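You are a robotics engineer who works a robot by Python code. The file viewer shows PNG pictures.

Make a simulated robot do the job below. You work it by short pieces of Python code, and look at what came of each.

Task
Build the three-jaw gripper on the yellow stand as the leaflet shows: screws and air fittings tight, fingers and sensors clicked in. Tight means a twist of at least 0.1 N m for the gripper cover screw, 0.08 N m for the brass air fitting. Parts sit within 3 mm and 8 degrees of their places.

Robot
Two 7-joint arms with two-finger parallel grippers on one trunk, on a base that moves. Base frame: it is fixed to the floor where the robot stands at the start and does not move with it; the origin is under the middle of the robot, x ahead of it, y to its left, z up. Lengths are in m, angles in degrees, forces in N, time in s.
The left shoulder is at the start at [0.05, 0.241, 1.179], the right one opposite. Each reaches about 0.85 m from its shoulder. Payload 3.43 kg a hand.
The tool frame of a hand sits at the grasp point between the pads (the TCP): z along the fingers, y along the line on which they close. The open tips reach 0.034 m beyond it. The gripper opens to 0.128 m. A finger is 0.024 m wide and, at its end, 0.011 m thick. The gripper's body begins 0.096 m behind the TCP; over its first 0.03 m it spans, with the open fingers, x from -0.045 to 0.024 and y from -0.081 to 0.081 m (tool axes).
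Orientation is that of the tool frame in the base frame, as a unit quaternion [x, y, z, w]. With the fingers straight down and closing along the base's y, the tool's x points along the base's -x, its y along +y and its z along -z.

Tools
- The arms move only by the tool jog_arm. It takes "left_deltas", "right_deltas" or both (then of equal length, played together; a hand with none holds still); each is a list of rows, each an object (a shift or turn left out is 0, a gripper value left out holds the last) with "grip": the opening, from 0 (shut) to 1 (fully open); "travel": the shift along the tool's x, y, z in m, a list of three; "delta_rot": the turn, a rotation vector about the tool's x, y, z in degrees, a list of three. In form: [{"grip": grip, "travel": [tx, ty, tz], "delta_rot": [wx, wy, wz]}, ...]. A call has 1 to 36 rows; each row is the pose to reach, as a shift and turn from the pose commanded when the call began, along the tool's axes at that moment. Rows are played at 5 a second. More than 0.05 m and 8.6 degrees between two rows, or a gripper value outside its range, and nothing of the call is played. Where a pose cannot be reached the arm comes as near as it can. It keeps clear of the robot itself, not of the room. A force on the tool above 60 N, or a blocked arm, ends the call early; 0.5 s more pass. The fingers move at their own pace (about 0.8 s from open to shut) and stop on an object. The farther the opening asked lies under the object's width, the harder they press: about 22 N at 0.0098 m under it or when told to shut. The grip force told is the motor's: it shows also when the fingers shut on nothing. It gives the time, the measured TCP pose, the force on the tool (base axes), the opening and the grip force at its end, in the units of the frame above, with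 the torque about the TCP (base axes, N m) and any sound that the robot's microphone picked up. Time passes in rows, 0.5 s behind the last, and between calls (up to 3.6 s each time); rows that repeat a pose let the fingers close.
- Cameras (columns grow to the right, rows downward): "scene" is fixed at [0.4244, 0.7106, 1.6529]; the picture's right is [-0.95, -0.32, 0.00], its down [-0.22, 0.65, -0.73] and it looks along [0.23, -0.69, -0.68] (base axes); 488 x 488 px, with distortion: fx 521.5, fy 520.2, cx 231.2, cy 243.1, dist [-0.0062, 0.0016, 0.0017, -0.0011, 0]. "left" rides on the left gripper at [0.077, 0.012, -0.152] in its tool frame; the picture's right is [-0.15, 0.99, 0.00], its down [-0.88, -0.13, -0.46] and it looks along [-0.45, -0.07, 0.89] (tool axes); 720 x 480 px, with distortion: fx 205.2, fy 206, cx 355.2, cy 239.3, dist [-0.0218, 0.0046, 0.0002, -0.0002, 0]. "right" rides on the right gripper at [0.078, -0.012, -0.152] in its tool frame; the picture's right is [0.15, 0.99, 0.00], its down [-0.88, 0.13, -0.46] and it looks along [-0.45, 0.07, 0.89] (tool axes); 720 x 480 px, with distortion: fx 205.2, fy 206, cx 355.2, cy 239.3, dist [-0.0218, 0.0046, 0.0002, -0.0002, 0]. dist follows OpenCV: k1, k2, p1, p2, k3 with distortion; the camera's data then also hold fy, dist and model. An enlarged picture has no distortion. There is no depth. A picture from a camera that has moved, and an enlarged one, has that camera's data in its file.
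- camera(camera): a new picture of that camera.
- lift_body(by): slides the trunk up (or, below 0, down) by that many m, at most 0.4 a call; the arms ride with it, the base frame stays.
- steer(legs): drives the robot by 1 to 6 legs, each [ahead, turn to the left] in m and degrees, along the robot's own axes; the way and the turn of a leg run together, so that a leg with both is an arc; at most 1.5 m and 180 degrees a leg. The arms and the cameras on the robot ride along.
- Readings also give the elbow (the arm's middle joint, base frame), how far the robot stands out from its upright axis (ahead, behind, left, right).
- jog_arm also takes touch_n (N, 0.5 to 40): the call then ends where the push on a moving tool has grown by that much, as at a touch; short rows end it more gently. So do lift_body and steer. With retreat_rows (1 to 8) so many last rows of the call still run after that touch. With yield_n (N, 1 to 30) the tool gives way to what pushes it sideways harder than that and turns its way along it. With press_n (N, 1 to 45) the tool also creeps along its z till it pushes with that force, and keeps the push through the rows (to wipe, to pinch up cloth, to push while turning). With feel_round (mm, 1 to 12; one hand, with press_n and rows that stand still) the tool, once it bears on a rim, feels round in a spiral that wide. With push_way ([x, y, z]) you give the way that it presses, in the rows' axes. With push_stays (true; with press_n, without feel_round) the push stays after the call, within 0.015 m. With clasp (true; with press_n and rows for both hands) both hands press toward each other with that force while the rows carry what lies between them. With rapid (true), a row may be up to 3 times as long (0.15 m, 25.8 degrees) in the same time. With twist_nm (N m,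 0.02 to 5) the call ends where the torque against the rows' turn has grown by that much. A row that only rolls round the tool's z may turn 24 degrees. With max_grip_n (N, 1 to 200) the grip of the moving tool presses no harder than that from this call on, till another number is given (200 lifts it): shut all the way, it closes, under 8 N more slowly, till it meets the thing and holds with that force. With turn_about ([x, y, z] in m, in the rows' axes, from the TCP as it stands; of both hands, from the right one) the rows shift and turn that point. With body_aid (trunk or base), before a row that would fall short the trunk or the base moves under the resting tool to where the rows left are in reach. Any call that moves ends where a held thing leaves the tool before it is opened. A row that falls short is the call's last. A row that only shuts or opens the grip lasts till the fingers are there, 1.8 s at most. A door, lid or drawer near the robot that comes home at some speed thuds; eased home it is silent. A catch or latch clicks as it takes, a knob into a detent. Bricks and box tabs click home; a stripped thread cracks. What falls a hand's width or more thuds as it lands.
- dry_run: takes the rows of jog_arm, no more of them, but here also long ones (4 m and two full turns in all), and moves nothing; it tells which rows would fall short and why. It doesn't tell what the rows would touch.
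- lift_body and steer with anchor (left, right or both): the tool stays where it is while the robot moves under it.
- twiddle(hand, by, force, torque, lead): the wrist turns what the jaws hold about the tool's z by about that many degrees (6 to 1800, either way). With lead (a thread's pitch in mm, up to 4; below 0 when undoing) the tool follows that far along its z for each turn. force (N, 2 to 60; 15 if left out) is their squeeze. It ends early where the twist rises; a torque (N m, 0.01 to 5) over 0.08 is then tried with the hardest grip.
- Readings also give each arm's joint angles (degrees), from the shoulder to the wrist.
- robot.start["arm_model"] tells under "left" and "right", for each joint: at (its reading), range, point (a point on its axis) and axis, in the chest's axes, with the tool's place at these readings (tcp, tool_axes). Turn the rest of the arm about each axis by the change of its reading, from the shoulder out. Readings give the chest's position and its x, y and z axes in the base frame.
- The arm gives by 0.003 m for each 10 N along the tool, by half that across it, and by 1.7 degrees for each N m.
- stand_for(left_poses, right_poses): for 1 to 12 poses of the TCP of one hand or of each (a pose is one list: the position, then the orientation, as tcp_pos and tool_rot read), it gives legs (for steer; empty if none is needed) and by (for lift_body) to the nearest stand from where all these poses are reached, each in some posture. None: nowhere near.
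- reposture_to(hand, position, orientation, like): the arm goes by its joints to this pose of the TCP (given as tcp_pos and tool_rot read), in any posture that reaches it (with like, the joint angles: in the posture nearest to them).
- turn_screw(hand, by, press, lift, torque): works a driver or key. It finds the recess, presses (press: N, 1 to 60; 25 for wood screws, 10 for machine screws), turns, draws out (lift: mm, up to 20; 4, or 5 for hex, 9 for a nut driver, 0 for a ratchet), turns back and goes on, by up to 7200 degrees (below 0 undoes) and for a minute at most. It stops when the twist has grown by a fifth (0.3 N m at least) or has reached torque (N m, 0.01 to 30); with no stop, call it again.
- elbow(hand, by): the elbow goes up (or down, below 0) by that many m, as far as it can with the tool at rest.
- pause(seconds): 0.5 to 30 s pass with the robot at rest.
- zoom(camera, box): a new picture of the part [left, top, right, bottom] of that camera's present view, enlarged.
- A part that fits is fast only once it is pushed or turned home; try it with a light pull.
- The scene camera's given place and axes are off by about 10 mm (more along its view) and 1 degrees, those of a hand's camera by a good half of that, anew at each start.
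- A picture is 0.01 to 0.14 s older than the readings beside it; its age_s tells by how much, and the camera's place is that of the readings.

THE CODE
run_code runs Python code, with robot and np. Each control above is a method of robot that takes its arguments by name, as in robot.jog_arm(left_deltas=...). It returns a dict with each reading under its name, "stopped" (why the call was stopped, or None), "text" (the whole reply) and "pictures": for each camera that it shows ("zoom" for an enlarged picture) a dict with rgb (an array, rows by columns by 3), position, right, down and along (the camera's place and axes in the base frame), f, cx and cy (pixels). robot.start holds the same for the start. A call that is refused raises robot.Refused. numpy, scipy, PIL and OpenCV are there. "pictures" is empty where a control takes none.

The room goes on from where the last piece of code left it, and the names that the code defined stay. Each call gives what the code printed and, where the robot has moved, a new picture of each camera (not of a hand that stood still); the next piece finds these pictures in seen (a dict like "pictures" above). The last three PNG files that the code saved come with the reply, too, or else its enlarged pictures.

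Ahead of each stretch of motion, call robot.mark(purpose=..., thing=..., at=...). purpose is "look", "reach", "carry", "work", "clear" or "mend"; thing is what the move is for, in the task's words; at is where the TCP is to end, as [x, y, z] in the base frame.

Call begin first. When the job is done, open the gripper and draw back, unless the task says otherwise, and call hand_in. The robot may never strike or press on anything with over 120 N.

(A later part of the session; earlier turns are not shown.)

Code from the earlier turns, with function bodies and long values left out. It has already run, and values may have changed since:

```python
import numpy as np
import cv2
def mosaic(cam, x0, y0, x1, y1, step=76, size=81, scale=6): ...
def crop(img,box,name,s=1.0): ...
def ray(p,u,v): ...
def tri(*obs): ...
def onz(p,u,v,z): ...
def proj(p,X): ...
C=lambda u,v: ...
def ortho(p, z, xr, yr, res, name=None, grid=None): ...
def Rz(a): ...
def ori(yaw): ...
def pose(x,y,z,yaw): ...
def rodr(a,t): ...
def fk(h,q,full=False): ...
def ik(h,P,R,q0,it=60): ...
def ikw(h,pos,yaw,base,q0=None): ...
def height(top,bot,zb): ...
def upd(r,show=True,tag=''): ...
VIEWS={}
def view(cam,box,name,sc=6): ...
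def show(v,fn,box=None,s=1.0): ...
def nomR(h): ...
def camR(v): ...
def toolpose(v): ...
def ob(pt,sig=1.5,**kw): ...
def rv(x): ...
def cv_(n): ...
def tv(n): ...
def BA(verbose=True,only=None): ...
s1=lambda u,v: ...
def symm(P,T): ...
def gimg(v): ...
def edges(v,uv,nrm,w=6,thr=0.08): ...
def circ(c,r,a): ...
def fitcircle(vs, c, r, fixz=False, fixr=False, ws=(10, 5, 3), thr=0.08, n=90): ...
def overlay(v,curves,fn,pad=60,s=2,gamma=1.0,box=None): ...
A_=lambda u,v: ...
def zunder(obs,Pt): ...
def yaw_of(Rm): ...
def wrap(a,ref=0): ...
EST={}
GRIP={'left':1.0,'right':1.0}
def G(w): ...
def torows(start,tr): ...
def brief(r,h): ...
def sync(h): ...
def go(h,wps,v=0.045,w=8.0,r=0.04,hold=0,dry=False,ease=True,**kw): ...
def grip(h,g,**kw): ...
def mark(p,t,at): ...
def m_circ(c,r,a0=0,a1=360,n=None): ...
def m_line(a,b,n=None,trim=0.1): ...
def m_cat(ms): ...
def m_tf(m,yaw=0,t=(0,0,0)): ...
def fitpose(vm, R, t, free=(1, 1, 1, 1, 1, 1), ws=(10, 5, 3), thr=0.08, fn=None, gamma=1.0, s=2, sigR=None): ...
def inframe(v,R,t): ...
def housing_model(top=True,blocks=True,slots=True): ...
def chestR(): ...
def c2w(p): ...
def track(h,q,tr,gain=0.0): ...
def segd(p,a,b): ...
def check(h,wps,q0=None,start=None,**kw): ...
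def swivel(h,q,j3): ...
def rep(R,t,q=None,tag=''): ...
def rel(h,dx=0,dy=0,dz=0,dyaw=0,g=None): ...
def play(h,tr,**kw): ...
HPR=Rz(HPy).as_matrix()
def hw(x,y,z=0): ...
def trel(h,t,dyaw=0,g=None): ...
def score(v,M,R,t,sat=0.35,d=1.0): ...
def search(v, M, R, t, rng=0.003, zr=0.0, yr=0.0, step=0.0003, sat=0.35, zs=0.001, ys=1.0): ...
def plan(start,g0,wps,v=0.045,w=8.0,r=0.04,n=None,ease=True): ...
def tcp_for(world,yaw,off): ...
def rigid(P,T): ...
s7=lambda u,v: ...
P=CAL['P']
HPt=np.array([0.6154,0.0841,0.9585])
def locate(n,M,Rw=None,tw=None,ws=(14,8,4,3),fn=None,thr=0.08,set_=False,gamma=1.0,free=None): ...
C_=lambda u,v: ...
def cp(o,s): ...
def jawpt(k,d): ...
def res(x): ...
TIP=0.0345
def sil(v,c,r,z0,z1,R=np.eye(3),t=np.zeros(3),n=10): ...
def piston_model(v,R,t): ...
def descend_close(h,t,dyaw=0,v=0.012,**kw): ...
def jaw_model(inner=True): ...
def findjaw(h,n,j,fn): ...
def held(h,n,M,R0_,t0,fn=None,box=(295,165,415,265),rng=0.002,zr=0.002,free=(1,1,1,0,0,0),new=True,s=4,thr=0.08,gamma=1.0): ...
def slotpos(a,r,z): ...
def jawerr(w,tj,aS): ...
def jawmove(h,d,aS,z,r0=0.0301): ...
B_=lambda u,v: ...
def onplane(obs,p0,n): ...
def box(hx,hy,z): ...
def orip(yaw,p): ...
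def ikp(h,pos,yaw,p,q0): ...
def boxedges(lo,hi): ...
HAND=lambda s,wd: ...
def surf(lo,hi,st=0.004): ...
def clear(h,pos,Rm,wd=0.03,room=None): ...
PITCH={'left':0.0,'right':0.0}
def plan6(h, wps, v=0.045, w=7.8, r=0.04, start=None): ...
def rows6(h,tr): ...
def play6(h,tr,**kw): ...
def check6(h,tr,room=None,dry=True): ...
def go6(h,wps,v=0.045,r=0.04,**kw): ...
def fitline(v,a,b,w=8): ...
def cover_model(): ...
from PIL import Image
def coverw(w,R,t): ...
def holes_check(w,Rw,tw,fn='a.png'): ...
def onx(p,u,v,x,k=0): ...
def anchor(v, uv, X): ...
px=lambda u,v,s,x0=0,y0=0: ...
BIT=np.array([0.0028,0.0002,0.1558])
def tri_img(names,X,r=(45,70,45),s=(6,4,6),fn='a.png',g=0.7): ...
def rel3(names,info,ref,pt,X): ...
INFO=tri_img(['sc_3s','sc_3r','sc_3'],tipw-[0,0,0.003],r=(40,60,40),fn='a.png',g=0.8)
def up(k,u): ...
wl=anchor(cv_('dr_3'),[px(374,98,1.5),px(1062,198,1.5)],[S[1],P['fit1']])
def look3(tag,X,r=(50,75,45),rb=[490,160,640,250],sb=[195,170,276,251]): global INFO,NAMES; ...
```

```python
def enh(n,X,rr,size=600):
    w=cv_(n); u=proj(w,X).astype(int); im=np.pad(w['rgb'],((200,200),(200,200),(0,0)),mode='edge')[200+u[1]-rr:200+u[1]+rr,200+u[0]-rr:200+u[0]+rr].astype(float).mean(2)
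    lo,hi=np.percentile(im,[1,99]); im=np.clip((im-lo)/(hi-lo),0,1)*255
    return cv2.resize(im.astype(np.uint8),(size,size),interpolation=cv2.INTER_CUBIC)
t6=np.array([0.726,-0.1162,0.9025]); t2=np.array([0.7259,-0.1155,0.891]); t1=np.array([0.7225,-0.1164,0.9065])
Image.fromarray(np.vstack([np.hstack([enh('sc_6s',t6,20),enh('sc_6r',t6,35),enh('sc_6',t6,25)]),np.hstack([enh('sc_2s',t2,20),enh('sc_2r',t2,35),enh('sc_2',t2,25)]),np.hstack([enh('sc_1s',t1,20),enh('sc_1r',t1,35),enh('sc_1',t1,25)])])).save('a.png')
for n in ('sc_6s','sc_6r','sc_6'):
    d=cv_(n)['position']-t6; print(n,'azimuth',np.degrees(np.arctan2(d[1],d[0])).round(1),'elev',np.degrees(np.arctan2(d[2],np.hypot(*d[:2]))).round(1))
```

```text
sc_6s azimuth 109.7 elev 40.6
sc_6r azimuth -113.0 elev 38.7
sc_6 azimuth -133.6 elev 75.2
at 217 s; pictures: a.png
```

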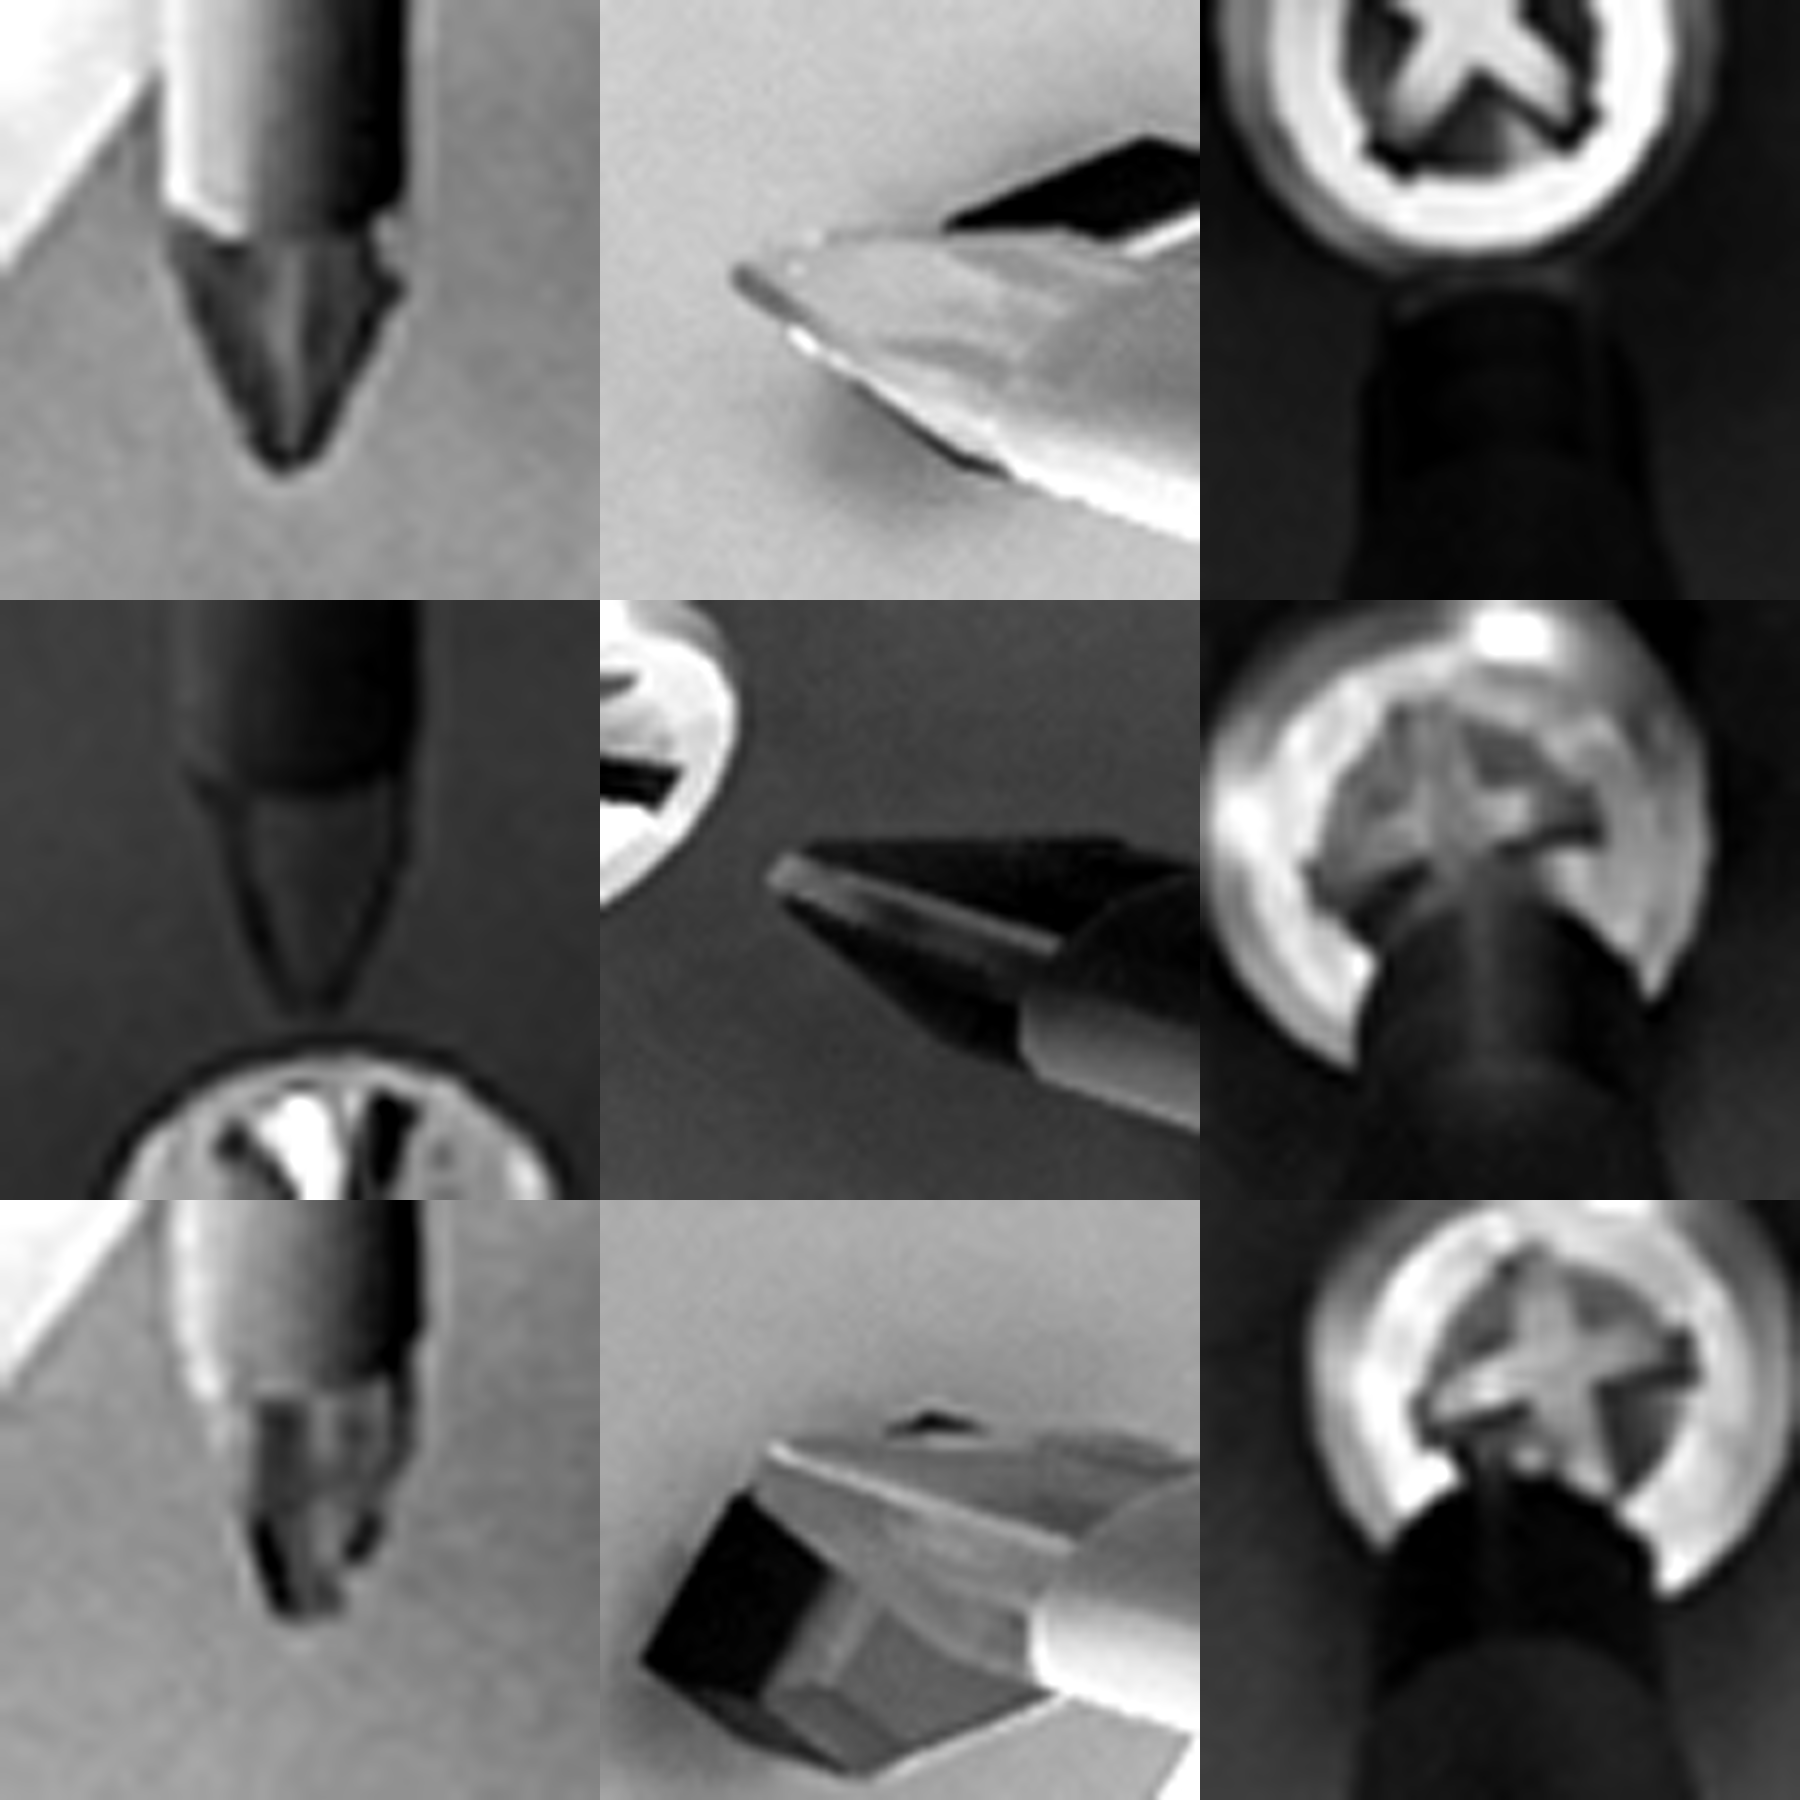

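```python
def cams3(tag):
    ws=cv_(tag+'s'); ws['cx']+=-0.1; ws['cy']+=-1.0
    wr=cv_(tag+'r'); wr['cx']+=-2.1; wr['cy']+=-0.4
    return ws,wr
ws,wr=cams3('sc_6')
H=tri((ws,)+up(0,(305,355)),(wr,)+up(1,(822,277))); print('head',H,(H[0]-P['scr1'])*1000)
T=tri((ws,)+up(0,(294,249)),(wr,)+up(1,(979,338))); print('tip',T,(T[0]-P['scr1'])*1000, 'tip-head',(T[0]-H[0])*1000)
wl=cv_('sc_6'); print(wl['Rt'].T@(T[0]-wl['pt']))
# bit model for the wing phase
def bitmodel(T,ph):
    out=[]
    for k in range(4):
        d=np.array([np.cos(np.radians(ph+90*k)),np.sin(np.radians(ph+90*k)),0]); out.append(np.array([T+d*0.0005,T+d*0.0029+[0,0,0.0062],T+d*0.0029+[0,0,0.009]]))
    return out
ims=[]
for ph in (0,21,53):
    row=[]
    for w,rr in ((ws,22),(wr,40)):
        u=proj(w,T[0]+[0,0,0.004]).astype(int)
        w2=dict(w); g=w['rgb'].astype(float); c=g[u[1]-rr:u[1]+rr,u[0]-rr:u[0]+rr]; lo,hi=np.percentile(c,[1,99]); w2['rgb']=(np.clip((g-lo)/(hi-lo),0,1)*255).astype(np.uint8)
        row.append(cv2.resize(overlay(w2,bitmodel(T[0],ph),None,s=300/rr,box=[u[0]-rr,u[1]-rr,u[0]+rr,u[1]+rr]),(600,600)))
    ims.append(np.vstack(row))
Image.fromarray(np.hstack(ims)).save('a.png')
```

```text
head (array([ 0.7256, -0.1162,  0.8819]), [0.0, 0.0]) [-0.0286 -0.0806 -0.2264]
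tip (array([ 0.7267, -0.1153,  0.8982]), [0.43, 0.43]) [ 1.1202  0.8233 16.0598] tip-head [ 1.1488  0.9038 16.2862]
[0.0017 0.0002 0.158 ]
at 217 s; pictures: a.png
```

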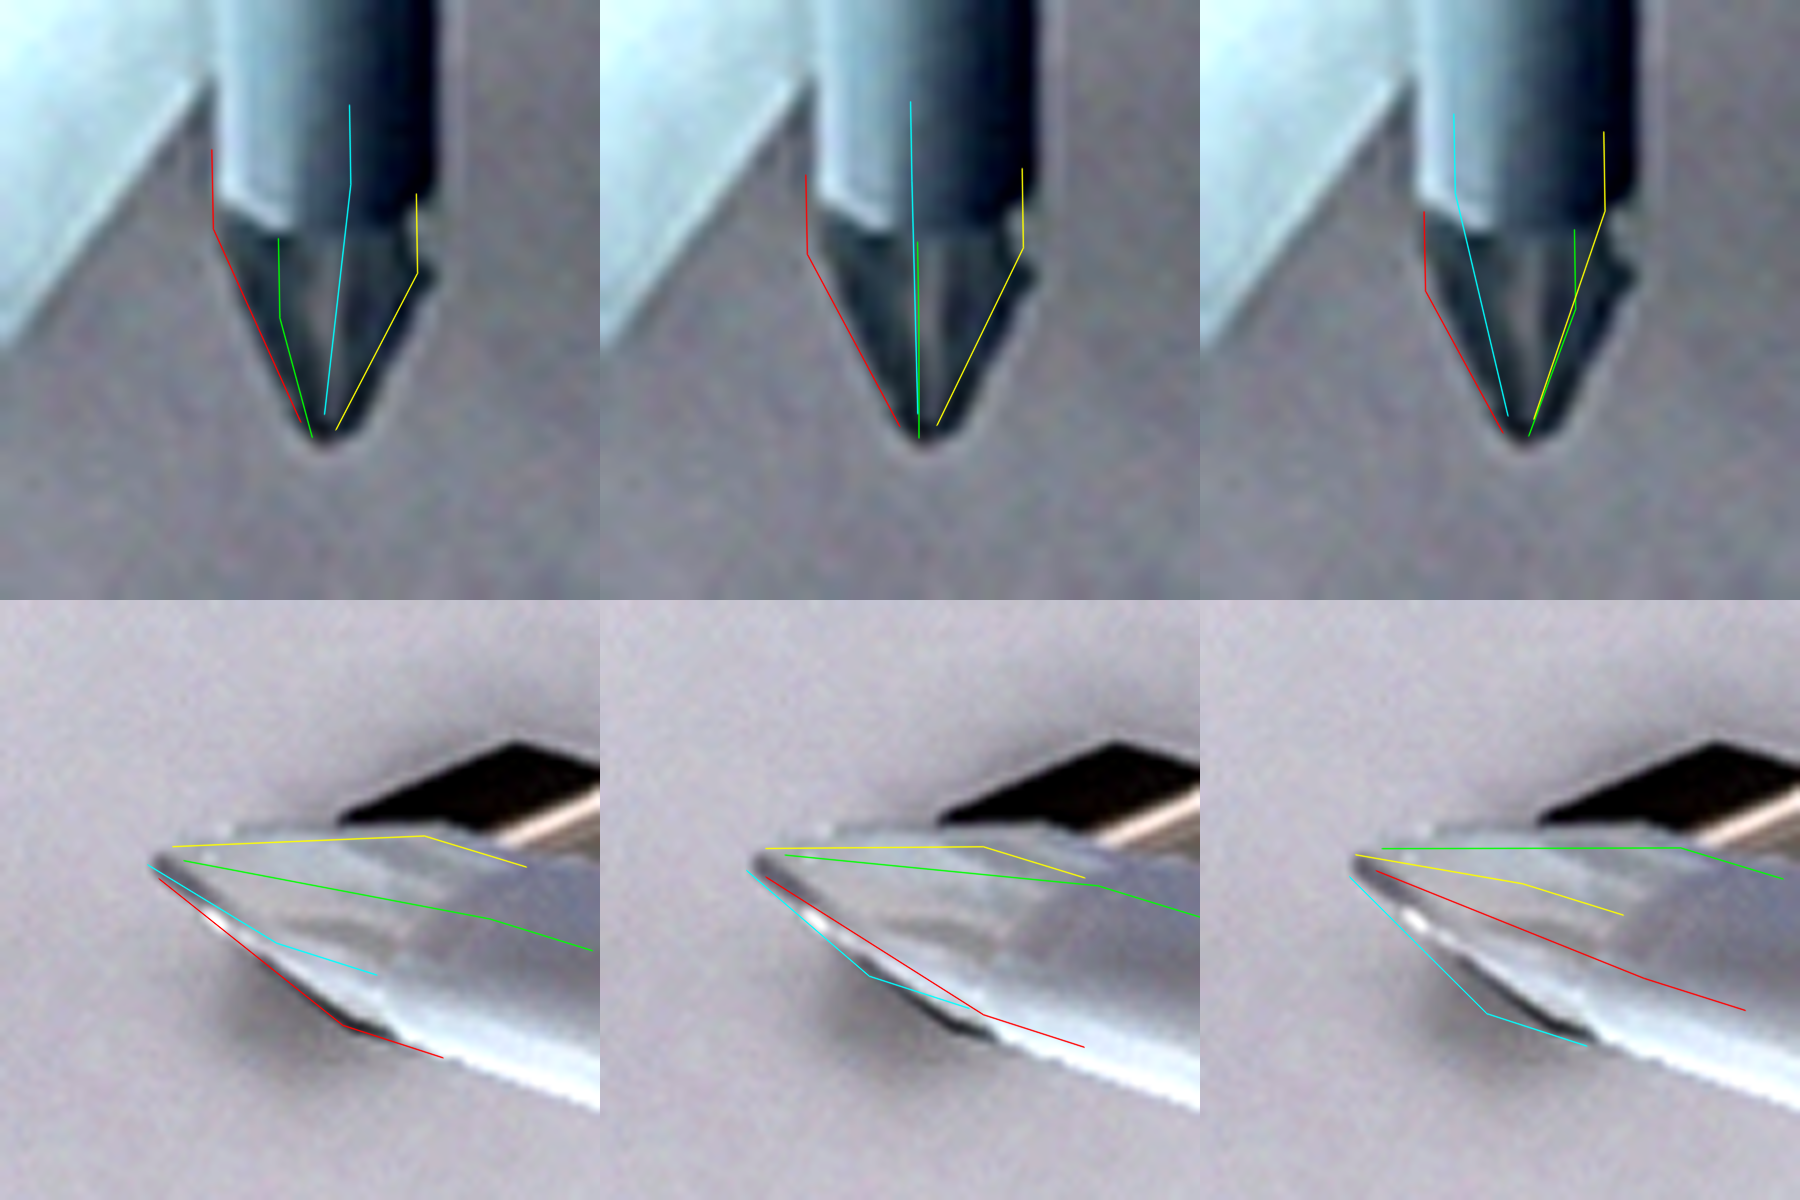

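```python
mark('mend','gripper cover screw',(0.7245,-0.1168,1.036))
r=go6('left',[rel('left',-0.0009,-0.0004,-0.008),rel('left',-0.0009,-0.0004,-0.017)],v=0.006,r=0.002)
e=np.r_[EST['left'],0,PITCH['left']]
r=play6('left',np.array([e]*6),press_n=7); EST['left'][2]=r['left_tcp_pos'][2]
look3('sc_7',P['scr1'])
```

```text
t 218.6 | stopped: None
  left tcp [0.7256, -0.1172, 1.0393] yaw 52.98 tilt [0.98 1.13] est [ 0.7237 -0.1177  1.0395 53.    ] F [-0.5, 0.1, -3.7] T [0.0, 0.0, -0.01] w 0.0418 gf 22.2 q [112.7, 2.9, -104.2, 74.6, -65.7, 85.2, -50.8]
  >> left joints allow a turn about the tool's z of: [120.0, -240.0]
t 219.9 | stopped: None
  left tcp [0.724, -0.1172, 1.0367] yaw 52.98 tilt [0.67 0.97] est [ 0.7237 -0.1177  1.0395 53.    ] F [-1.0, -0.4, 3.5] T [0.1, 0.05, 0.02] w 0.0418 gf 22.2 q [112.4, 2.7, -104.3, 74.5, -65.9, 85.1, -50.8]
  >> left joints allow a turn about the tool's z of: [120.0, -240.0]
tip kin [ 0.725  -0.116   0.8806] [-0.6  0.1 -1.6] axis lean [0.12 0.39]
at 221 s; pictures: scene, left, a.png
```

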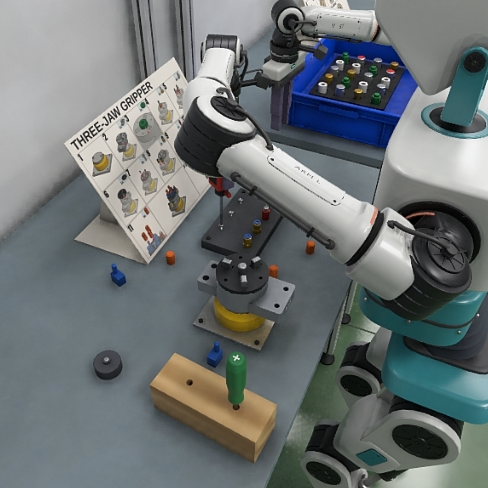

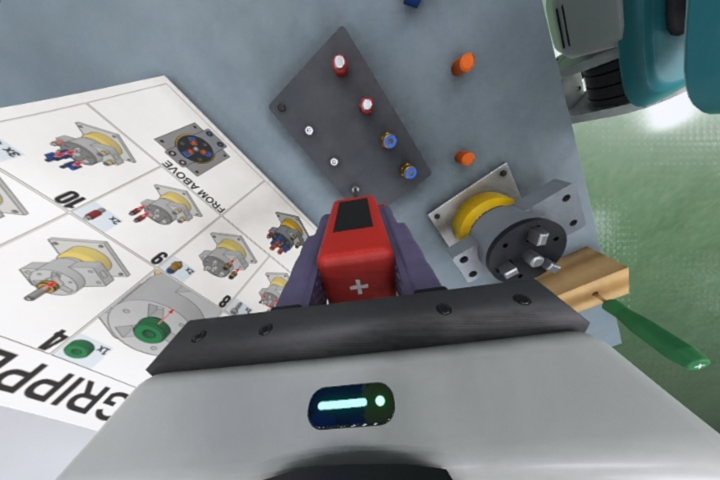

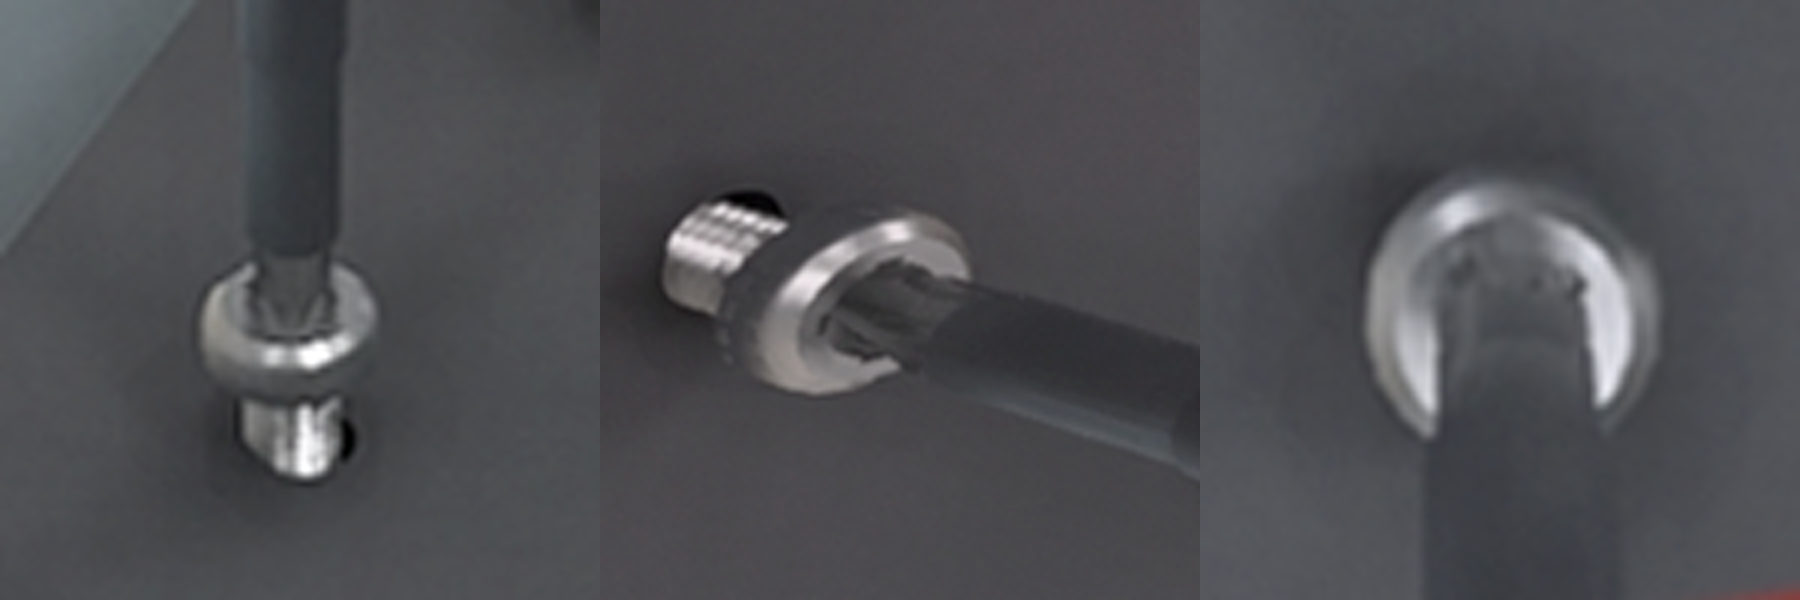

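```python
r=go6('left',[rel('left',0,0,0.008)],v=0.0015)
look3('sc_8',P['scr1']+[0,0,0.002])
```

```text
t 226.2 | stopped: None
  left tcp [0.7254, -0.1187, 1.0407] yaw 52.87 tilt [0.82 0.92] est [ 0.7237 -0.1177  1.0447 53.    ] F [0.8, -0.3, -3.8] T [0.04, 0.01, 0.03] w 0.0418 gf 21.9 q [112.9, 2.9, -103.9, 74.4, -65.6, 85.6, -50.9]
  >> left joints allow a turn about the tool's z of: [120.0, -240.0]
tip kin [ 0.7256 -0.117   0.8851] [-0.1 -0.8  0.9] axis lean [0.08 0.35]
at 226 s; pictures: scene, left, a.png
```

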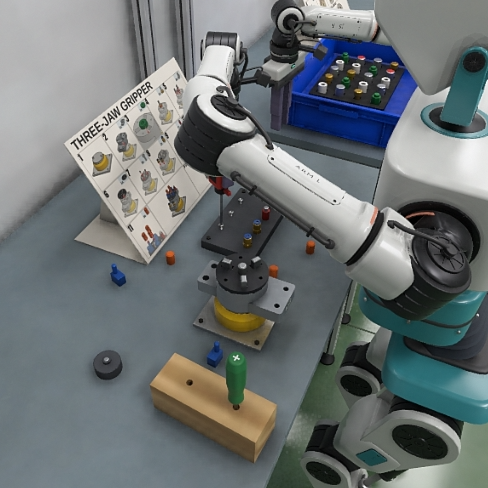

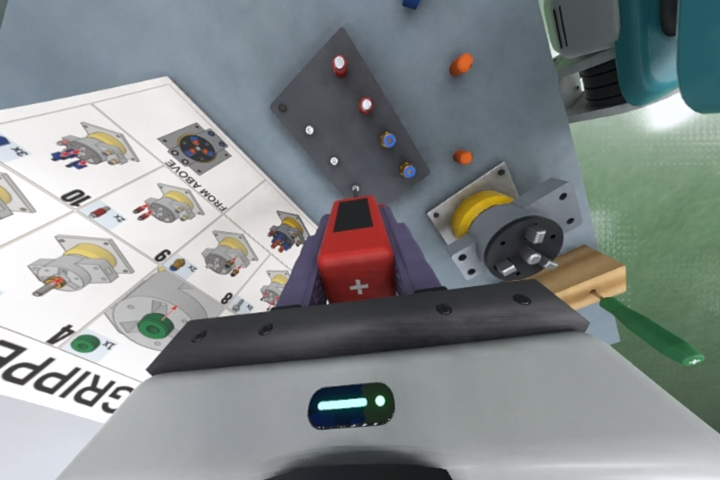

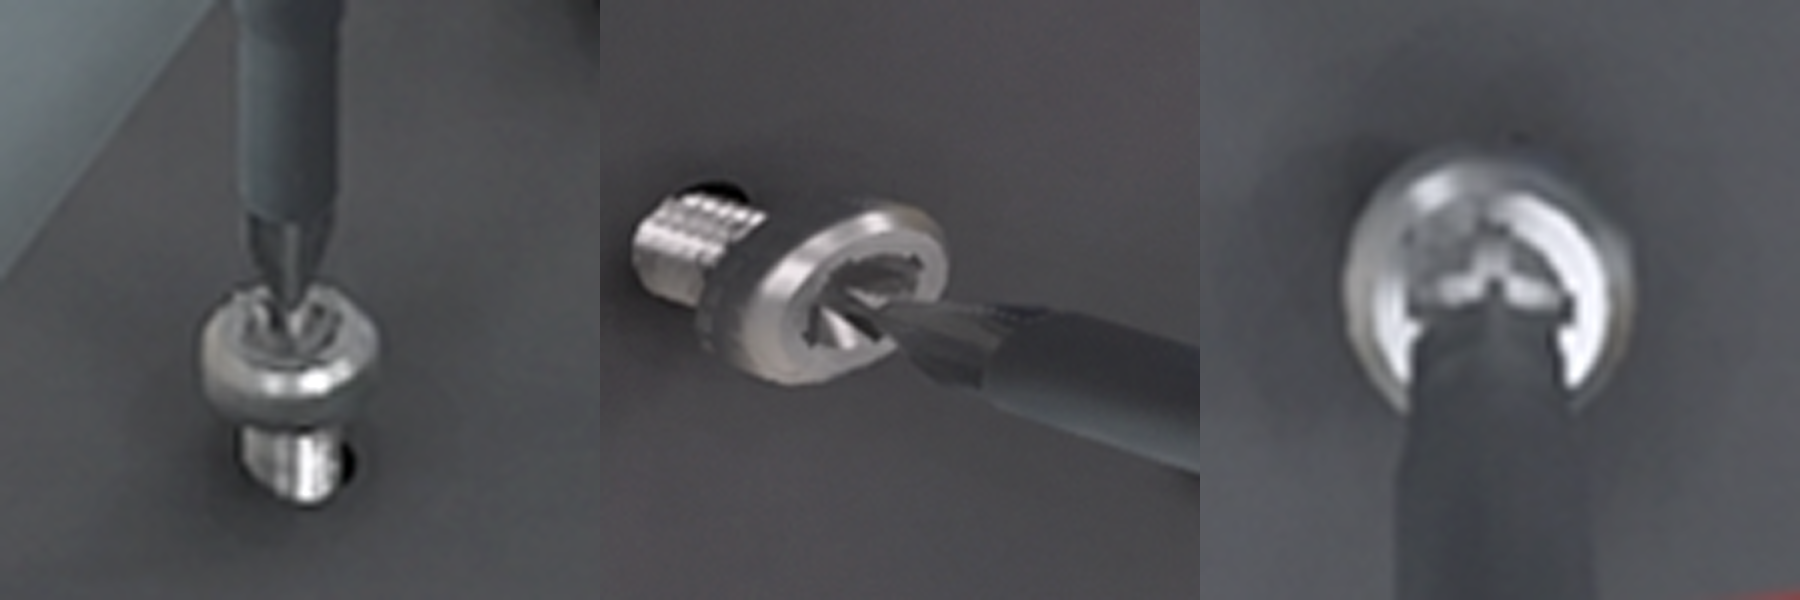

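```python
HOLE={a:HPt+HPR@Rz(a).apply([0.036,0,0.008]) for a in (0,120,240)}; print(HOLE)
s1=P['scr1']
q=check('right',[(s1[0],s1[1],0.935,-15)])
for a in (0,120,240):
    h=HOLE[a]
    wps=[(s1[0],s1[1],0.98,-15),(0.68,-0.03,1.05,-15),(h[0],h[1],1.05,-15),(h[0],h[1],1.008,-15)]
    check('right',wps,q0=q,start=(s1[0],s1[1],0.935,-15))
    go('right',[(s1[0],s1[1],1.0,-15)]+wps[1:],dry=True)
for p in [(0.77,0.33,1.10,-12.7),(0.78,0.30,1.09,-12.7)]:
    check('left',[(0.7256,-0.117,1.1,53),(0.76,0.0,1.1,35),p])
```

```text
{0: array([0.5797, 0.0887, 0.9665]), 120: array([0.6293, 0.0509, 0.9665]), 240: array([0.6372, 0.1127, 0.9665])}
12 rows; end q [  86.   15.  -86.   86.  -94.   92. -103.] elbow [ 0.568 -0.372  1.161] margins [79. 38. 61. 44. 70. 16. 37.] axis clearance {'red': 0.439, 'green': 0.482}
13 rows; end q [ 95. -15. -83.  87. -85.  96. -71.] elbow [ 0.581 -0.21   1.21 ] margins [71.  8. 61. 57. 71. 14. 69.] axis clearance {'red': 0.287, 'green': 0.31}
18 rows; right hand would fall short: row 7, 8, 9, 10, 11, 12, 13, 14, 15, 16, 17, 18 (row 7: the arm would meet the other arm; short by 0.048 m and 0.0 degrees; another posture of the arm reaches the last pose; with body_aid the robot looks for a place from which the rows are in reach)
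11 rows; end q [ 94.  -9. -83.  84. -86.  97. -80.] elbow [ 0.586 -0.244  1.206] margins [72. 14. 62. 58. 71. 13. 69.] axis clearance {'red': 0.31, 'green': 0.345}
17 rows; right hand would fall short: row 7, 8, 9, 10, 11, 12, 13, 14, 15, 16, 17 (row 7: the arm would meet the other arm; short by 0.04 m and 0.0 degrees; the last pose is in reach with the trunk moved by 0.05 m; with body_aid the robot looks for a place from which the rows are in reach)
12 rows; end q [ 96. -21. -83.  68. -87.  96. -83.] elbow [ 0.573 -0.179  1.21 ] margins [71.  2. 62. 58. 71. 13. 69.] axis clearance {'red': 0.264, 'green': 0.304}
18 rows; right hand would fall short: row 7, 8, 9, 10, 11, 12, 13, 14, 15, 16, 17, 18 (row 7: the arm would meet the other arm; short by 0.045 m and 0.0 degrees; no clear posture reaches the last pose from here; it does with the tool turned by [14.0, -4.0, 0.0] degrees about the base axes; with body_aid the robot looks for a place from which the rows are in reach)
16 rows; end q [ 119.   66. -100.   88.  -79.  106. -161.] elbow [0.516 0.463 1.248] margins [51. 27. 45. 50. 85.  9. 11.] axis clearance {'red': 0.232, 'green': 0.219}
15 rows; end q [ 117.   62. -101.   89.  -78.  104. -158.] elbow [0.531 0.451 1.251] margins [53. 27. 45. 51. 86. 11. 14.] axis clearance {'red': 0.231, 'green': 0.217}
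at 226 s; pictures: scene
```

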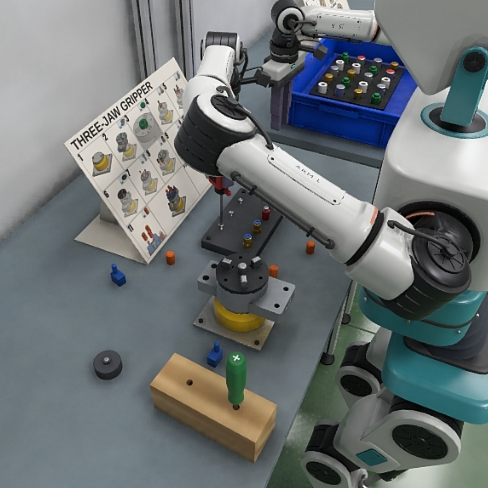

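```python
def pad2(trL,trR,dL=0,dR=0):
    out=[]
    for h,tr,d in (('left',trL,dL),('right',trR,dR)):
        out.append(np.vstack([np.tile(np.r_[EST[h],GRIP[h],PITCH[h]],(d,1)),tr]))
    n=max(len(t) for t in out); return [np.vstack([t,np.tile(t[-1],(n-len(t),1))]) for t in out]
def play2(trL,trR,dry=False,**kw):
    if dry: print(len(trL),'rows',robot.dry_run(left_deltas=rows6('left',trL),right_deltas=rows6('right',trR))['text']); return
    r=robot.jog_arm(left_deltas=rows6('left',trL),right_deltas=rows6('right',trR),**kw); upd(r,False)
    for h,tr in (('left',trL),('right',trR)):
        EST[h]=tr[-1][:4].copy(); GRIP[h]=tr[-1][4]; PITCH[h]=tr[-1][5]
        if r['stopped']: sync(h)
    brief(r,['left','right']); return r
wl=cv_('sc_8'); EST['left'][:3]=wl['pt']
ws,wr=cams3('sc_8'); H=tri((ws,)+up(0,(291,330)),(wr,)+up(1,(862,298))); print('head',H,(H[0]-P['scr1'])*1000)
WAIT=(0.78,0.31,1.09,-5.0)
trL=plan6('left',[rel('left',dz=0.03)+(0,-1.2),(0.765,0.0,1.10,35,0,-1.2),WAIT+(0,-1.2)],r=[0.015,0.06])
s1=H[0]; SZ=0.876+TIP
trR=plan6('right',[(s1[0],s1[1]-0.05,0.975,-15,G(0.024),0),(s1[0],s1[1],0.945,-15,G(0.024),0),(s1[0],s1[1],0.925,-15,G(0.024),0)],r=[0.04,0.01])
a,b=pad2(trL,trR,0,5); play2(a,b,dry=True); print(np.linalg.norm((a-b)[:,:2],axis=1).round(2)); print(SZ)
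```

```text
head (array([ 0.7263, -0.1157,  0.8819]), [0.0, 0.0]) [ 0.6241  0.3762 -0.2404]
18 rows every row is in reach
[0.32 0.33 0.38 0.42 0.46 0.49 0.51 0.51 0.51 0.52 0.51 0.49 0.46 0.44 0.43 0.43 0.43 0.43]
0.9105
at 226 s; pictures: scene
```

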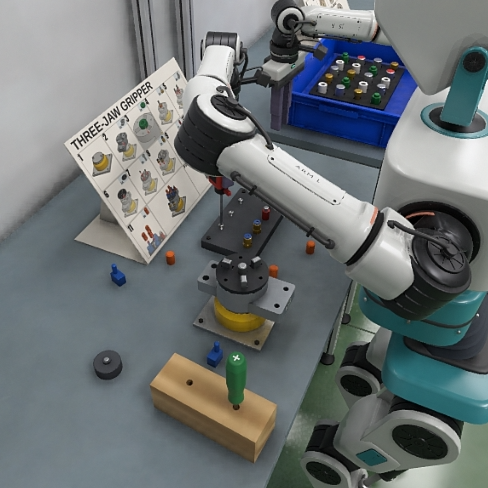

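```python
mark('reach','gripper cover screw',(s1[0],s1[1],SZ))
r=play2(a,b)
v=view('right',[295,150,415,250],'s1_a'); show(v,'a.png',s=2)
v=view('scene',[195,170,276,251],'s1_as'); show(v,'b.png',s=2)
```

```text
t 230.1 | stopped: None
  left tcp [0.7783, 0.3085, 1.0882] yaw -4.94 tilt [1.62 0.27] est [ 0.78  0.31  1.09 -5.  ] F [-0.4, -0.1, -3.6] T [-0.05, -0.01, 0.02] w 0.0418 gf 22.4 q [117.5, 64.2, -100.7, 90.4, -79.0, 102.9, -150.0]
  right tcp [0.7276, -0.1139, 0.9228] yaw -15.40 tilt [ 0.08 -0.24] est [  0.7263  -0.1157   0.925  -15.    ] F [0.2, 0.5, -0.2] T [0.02, 0.0, -0.01] w 0.0244 gf 0.0 q [84.8, 14.8, -87.1, 85.4, -95.3, 91.3, -102.8]
  >> left joints allow a turn about the tool's z of: [20.0, -320.0]
  >> right joints allow a turn about the tool's z of: [280.0, -70.0]
at 230 s; pictures: scene, right, left, a.png, b.png
```

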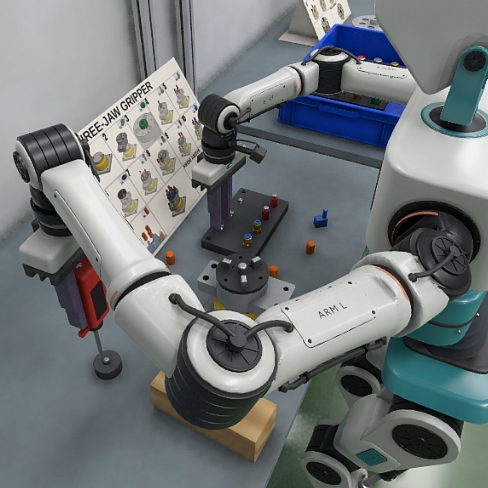

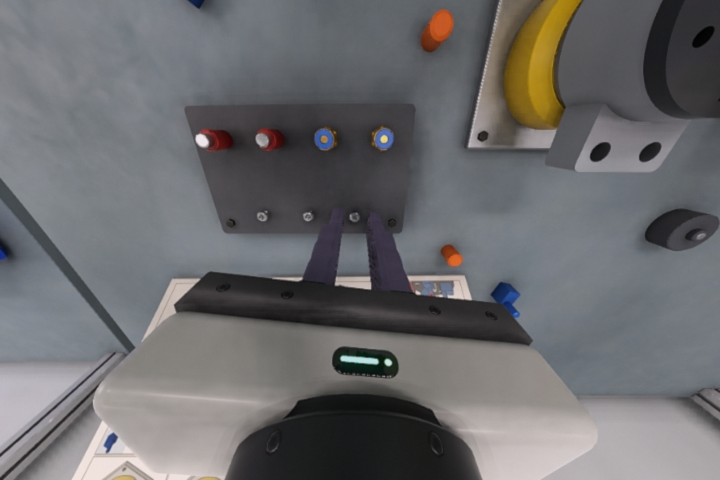

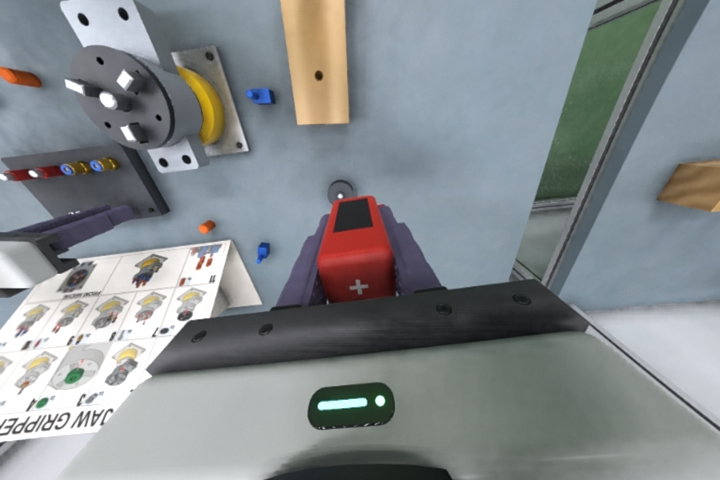

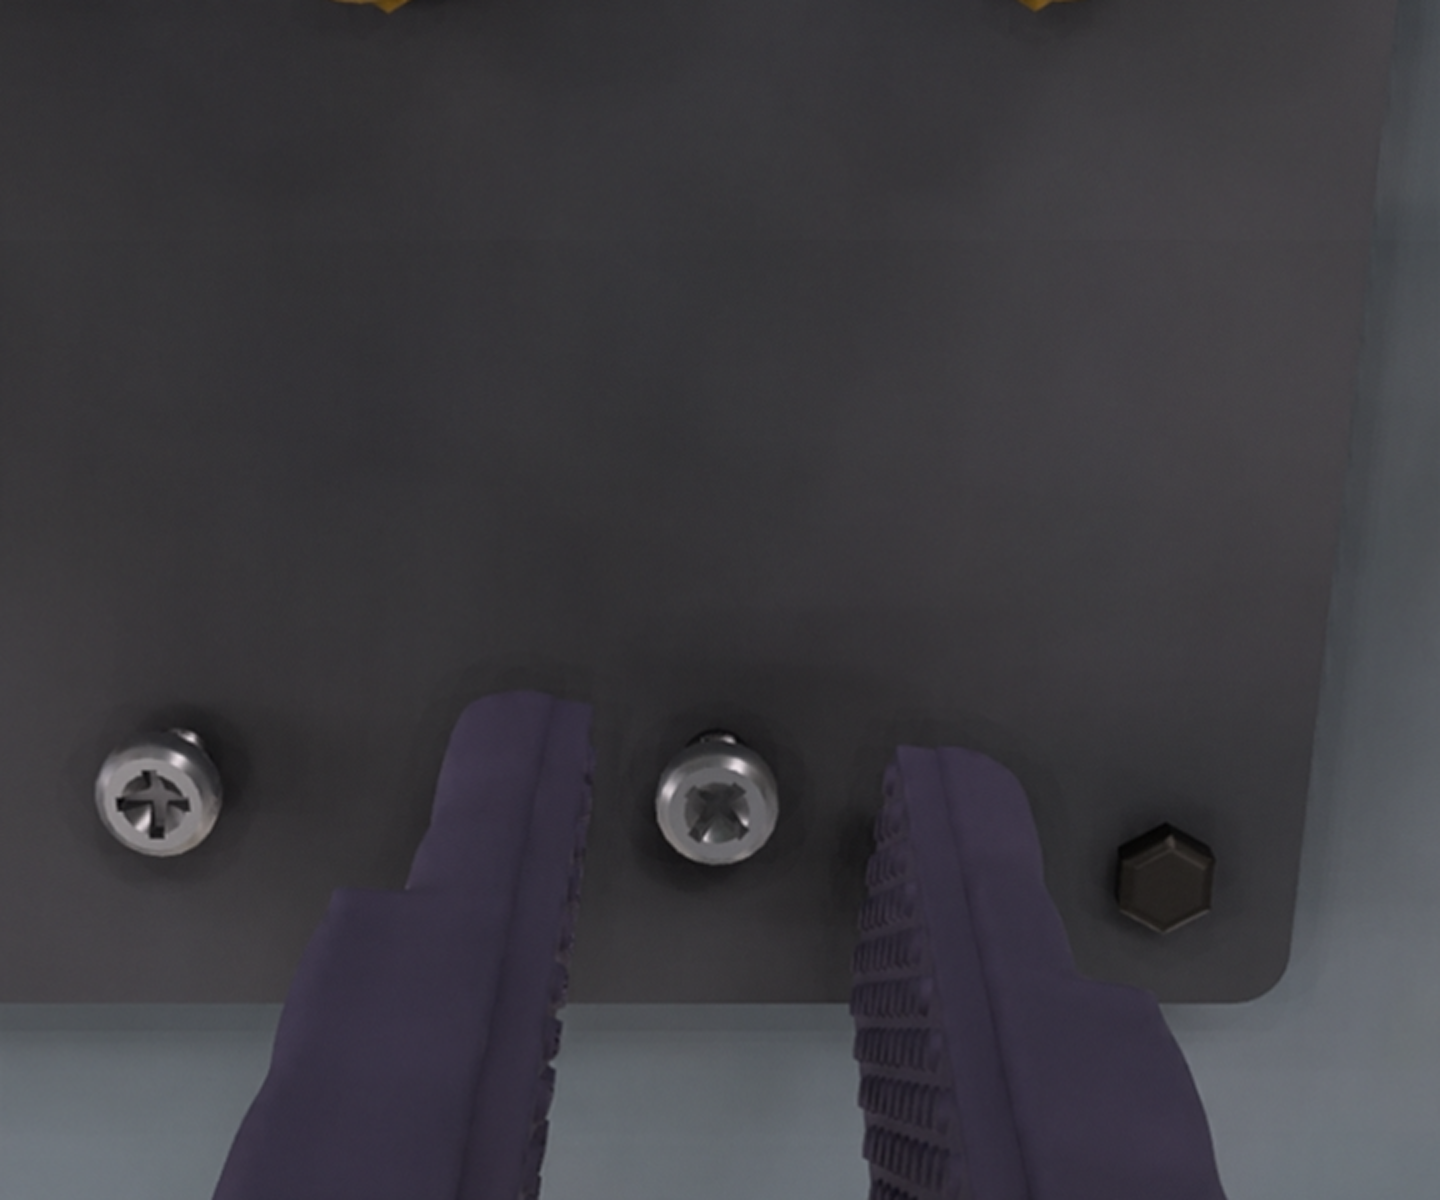

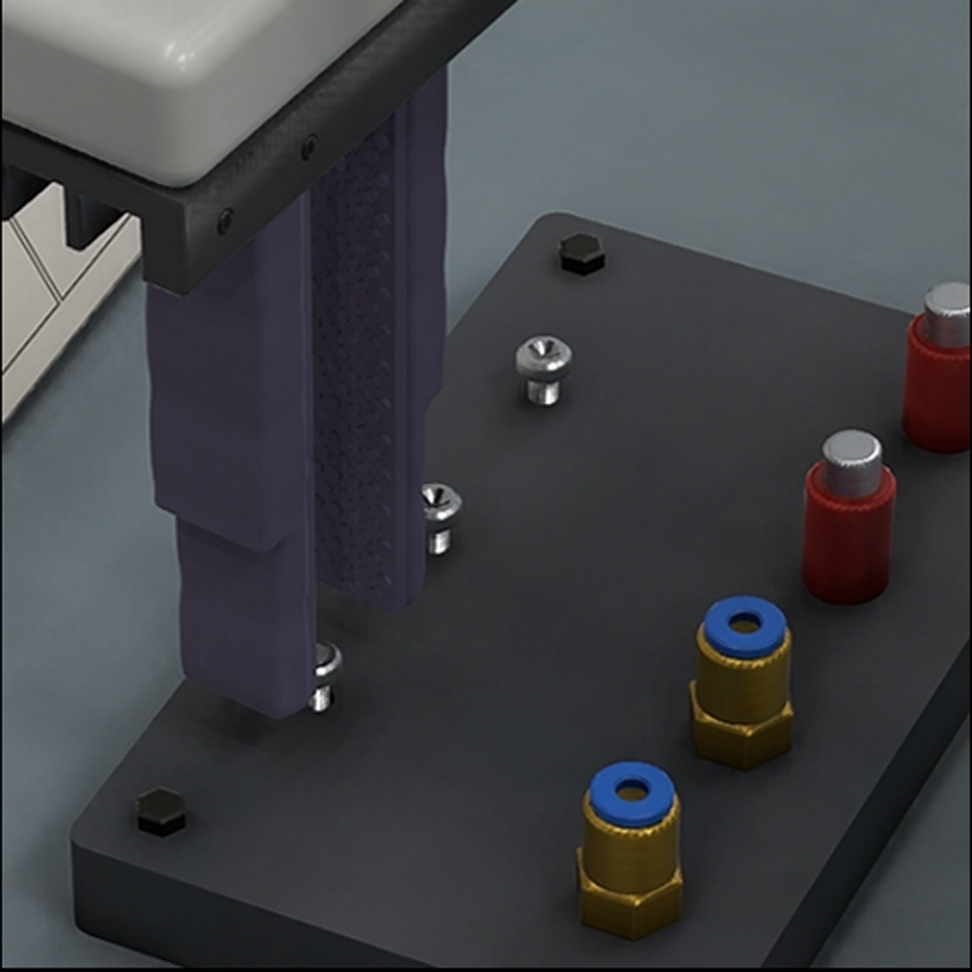

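```python
view('right',[190,120,410,240],'s1_w'); 
def fit_top(w,c,r,rng=0.002,thr=0.06,fixr=True):
    M=m_circ((0,0,0),r,n=40); R,t,s=search(w,M,np.eye(3),np.array(c),rng=rng,step=0.0002)
    x,q,n=fitcircle([(w,(0,360))],t,r,fixz=True,fixr=fixr,ws=(3,2),thr=thr); return x,q,n
w=cv_('s1_w'); print(w['pt'])
for k,r_ in (('scr1',0.0033),('scr2',0.0033),('scr3',0.0033),('fit1',0.0031),('fit2',0.0031),('fit1',0.0075),('fit2',0.0075)):
    x,q,n=fit_top(w,P[k],r_,fixr=False); print(k,x.round(5),((x[:3]-P[k])*1000).round(2),q,n)
wt=tv('s1_a'); zt=w['pt'][2]-0.882
print('tool',onz(wt,*px(716,812,2),zt), 'outline',[onz(wt,*px(*u,2),zt+0.002).round(4) for u in [(656,803),(778,803)]],[onz(wt,*px(*u,2),zt).round(4) for u in [(671,812),(762,812)]])
show(VIEWS['s1_w'],'a.png')
```

```text
[ 0.7273 -0.1141  0.922 ]
scr1 [ 0.7239 -0.1149  0.8821  0.0034] [-1.69  1.23  0.  ] 0.36 [49]
scr2 [ 0.7178 -0.1661  0.8821  0.0033] [-1.16 -0.62  0.  ] 0.27 [41]
scr3 [ 0.7118 -0.2151  0.8821  0.0032] [-0.79 -0.04 -0.  ] 0.44 [57]
fit1 [ 0.6543 -0.0808  0.8986  0.0029] [-0.16  0.97  0.  ] 0.24 [90]
fit2 [ 0.6479 -0.13    0.8986  0.0029] [0.3  1.25 0.  ] 0.32 [90]
fit1 [ 0.6543 -0.0807  0.8986  0.0075] [-0.13  1.07  0.  ] 0.18 [90]
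fit2 [ 0.6479 -0.1301  0.8986  0.0075] [0.29 1.15 0.  ] 0.23 [90]
tool [ 0.0009 -0.0011  0.04  ] outline [array([ 0.0003, -0.0065,  0.042 ]), array([0.0018, 0.0043, 0.042 ])] [array([ 0.0004, -0.0051,  0.04  ]), array([0.0015, 0.0029, 0.04  ])]
at 230 s; pictures: a.png
```

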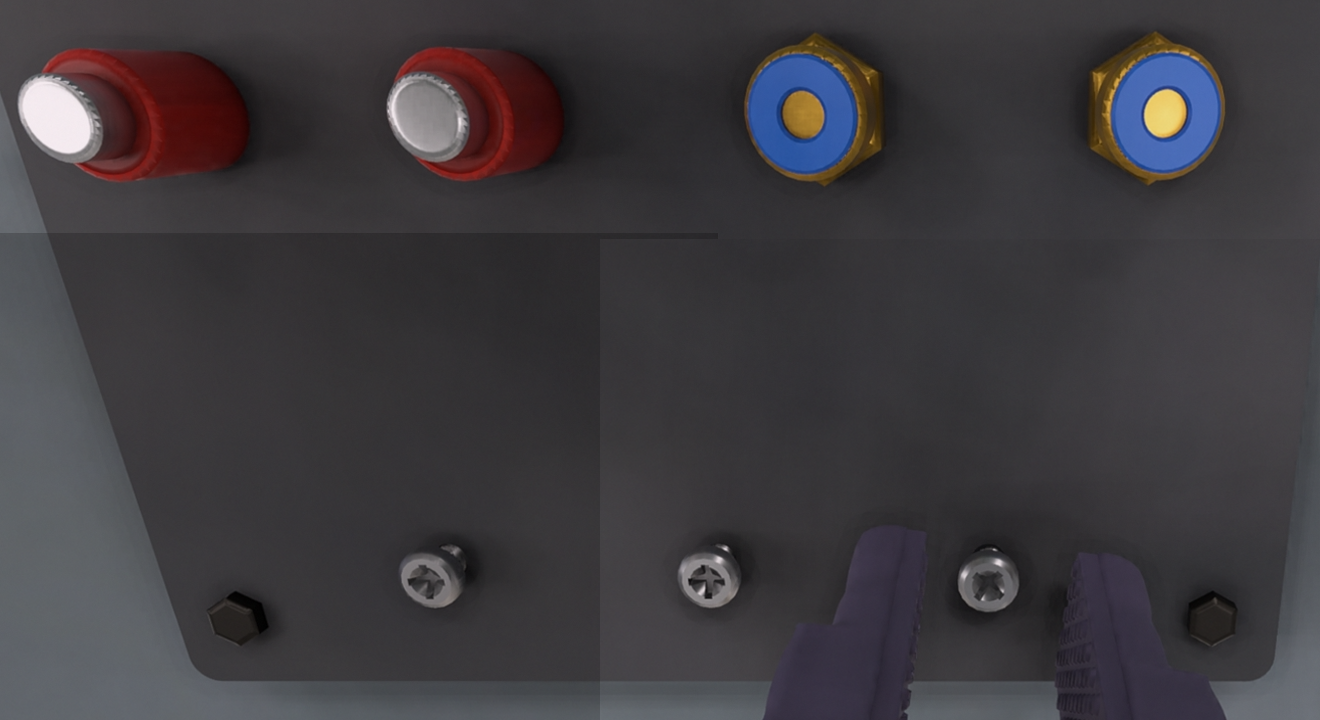

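```python
EST['right'][:3]=w['pt']
r=descend_close('right',(0.0009,-0.0011,0.012),v=0.006)
v=view('right',[315,180,395,250],'s1_b'); show(v,'a.png',s=3)
wt=tv('s1_b'); print(cv_('s1_b')['pt'])
```

```text
t 231.8 | stopped: None
  right tcp [0.7255, -0.1156, 0.911] yaw -15.40 tilt [ 0.08 -0.24] est [  0.7261  -0.115    0.91   -15.    ] F [0.4, 0.4, -0.3] T [-0.01, 0.05, -0.01] w 0.0098 gf 21.7 q [83.7, 14.9, -87.8, 85.5, -96.2, 90.3, -102.7]
  >> right joints allow a turn about the tool's z of: [280.0, -70.0]
[ 0.7261 -0.1147  0.9115]
at 232 s; pictures: scene, right, a.png
```

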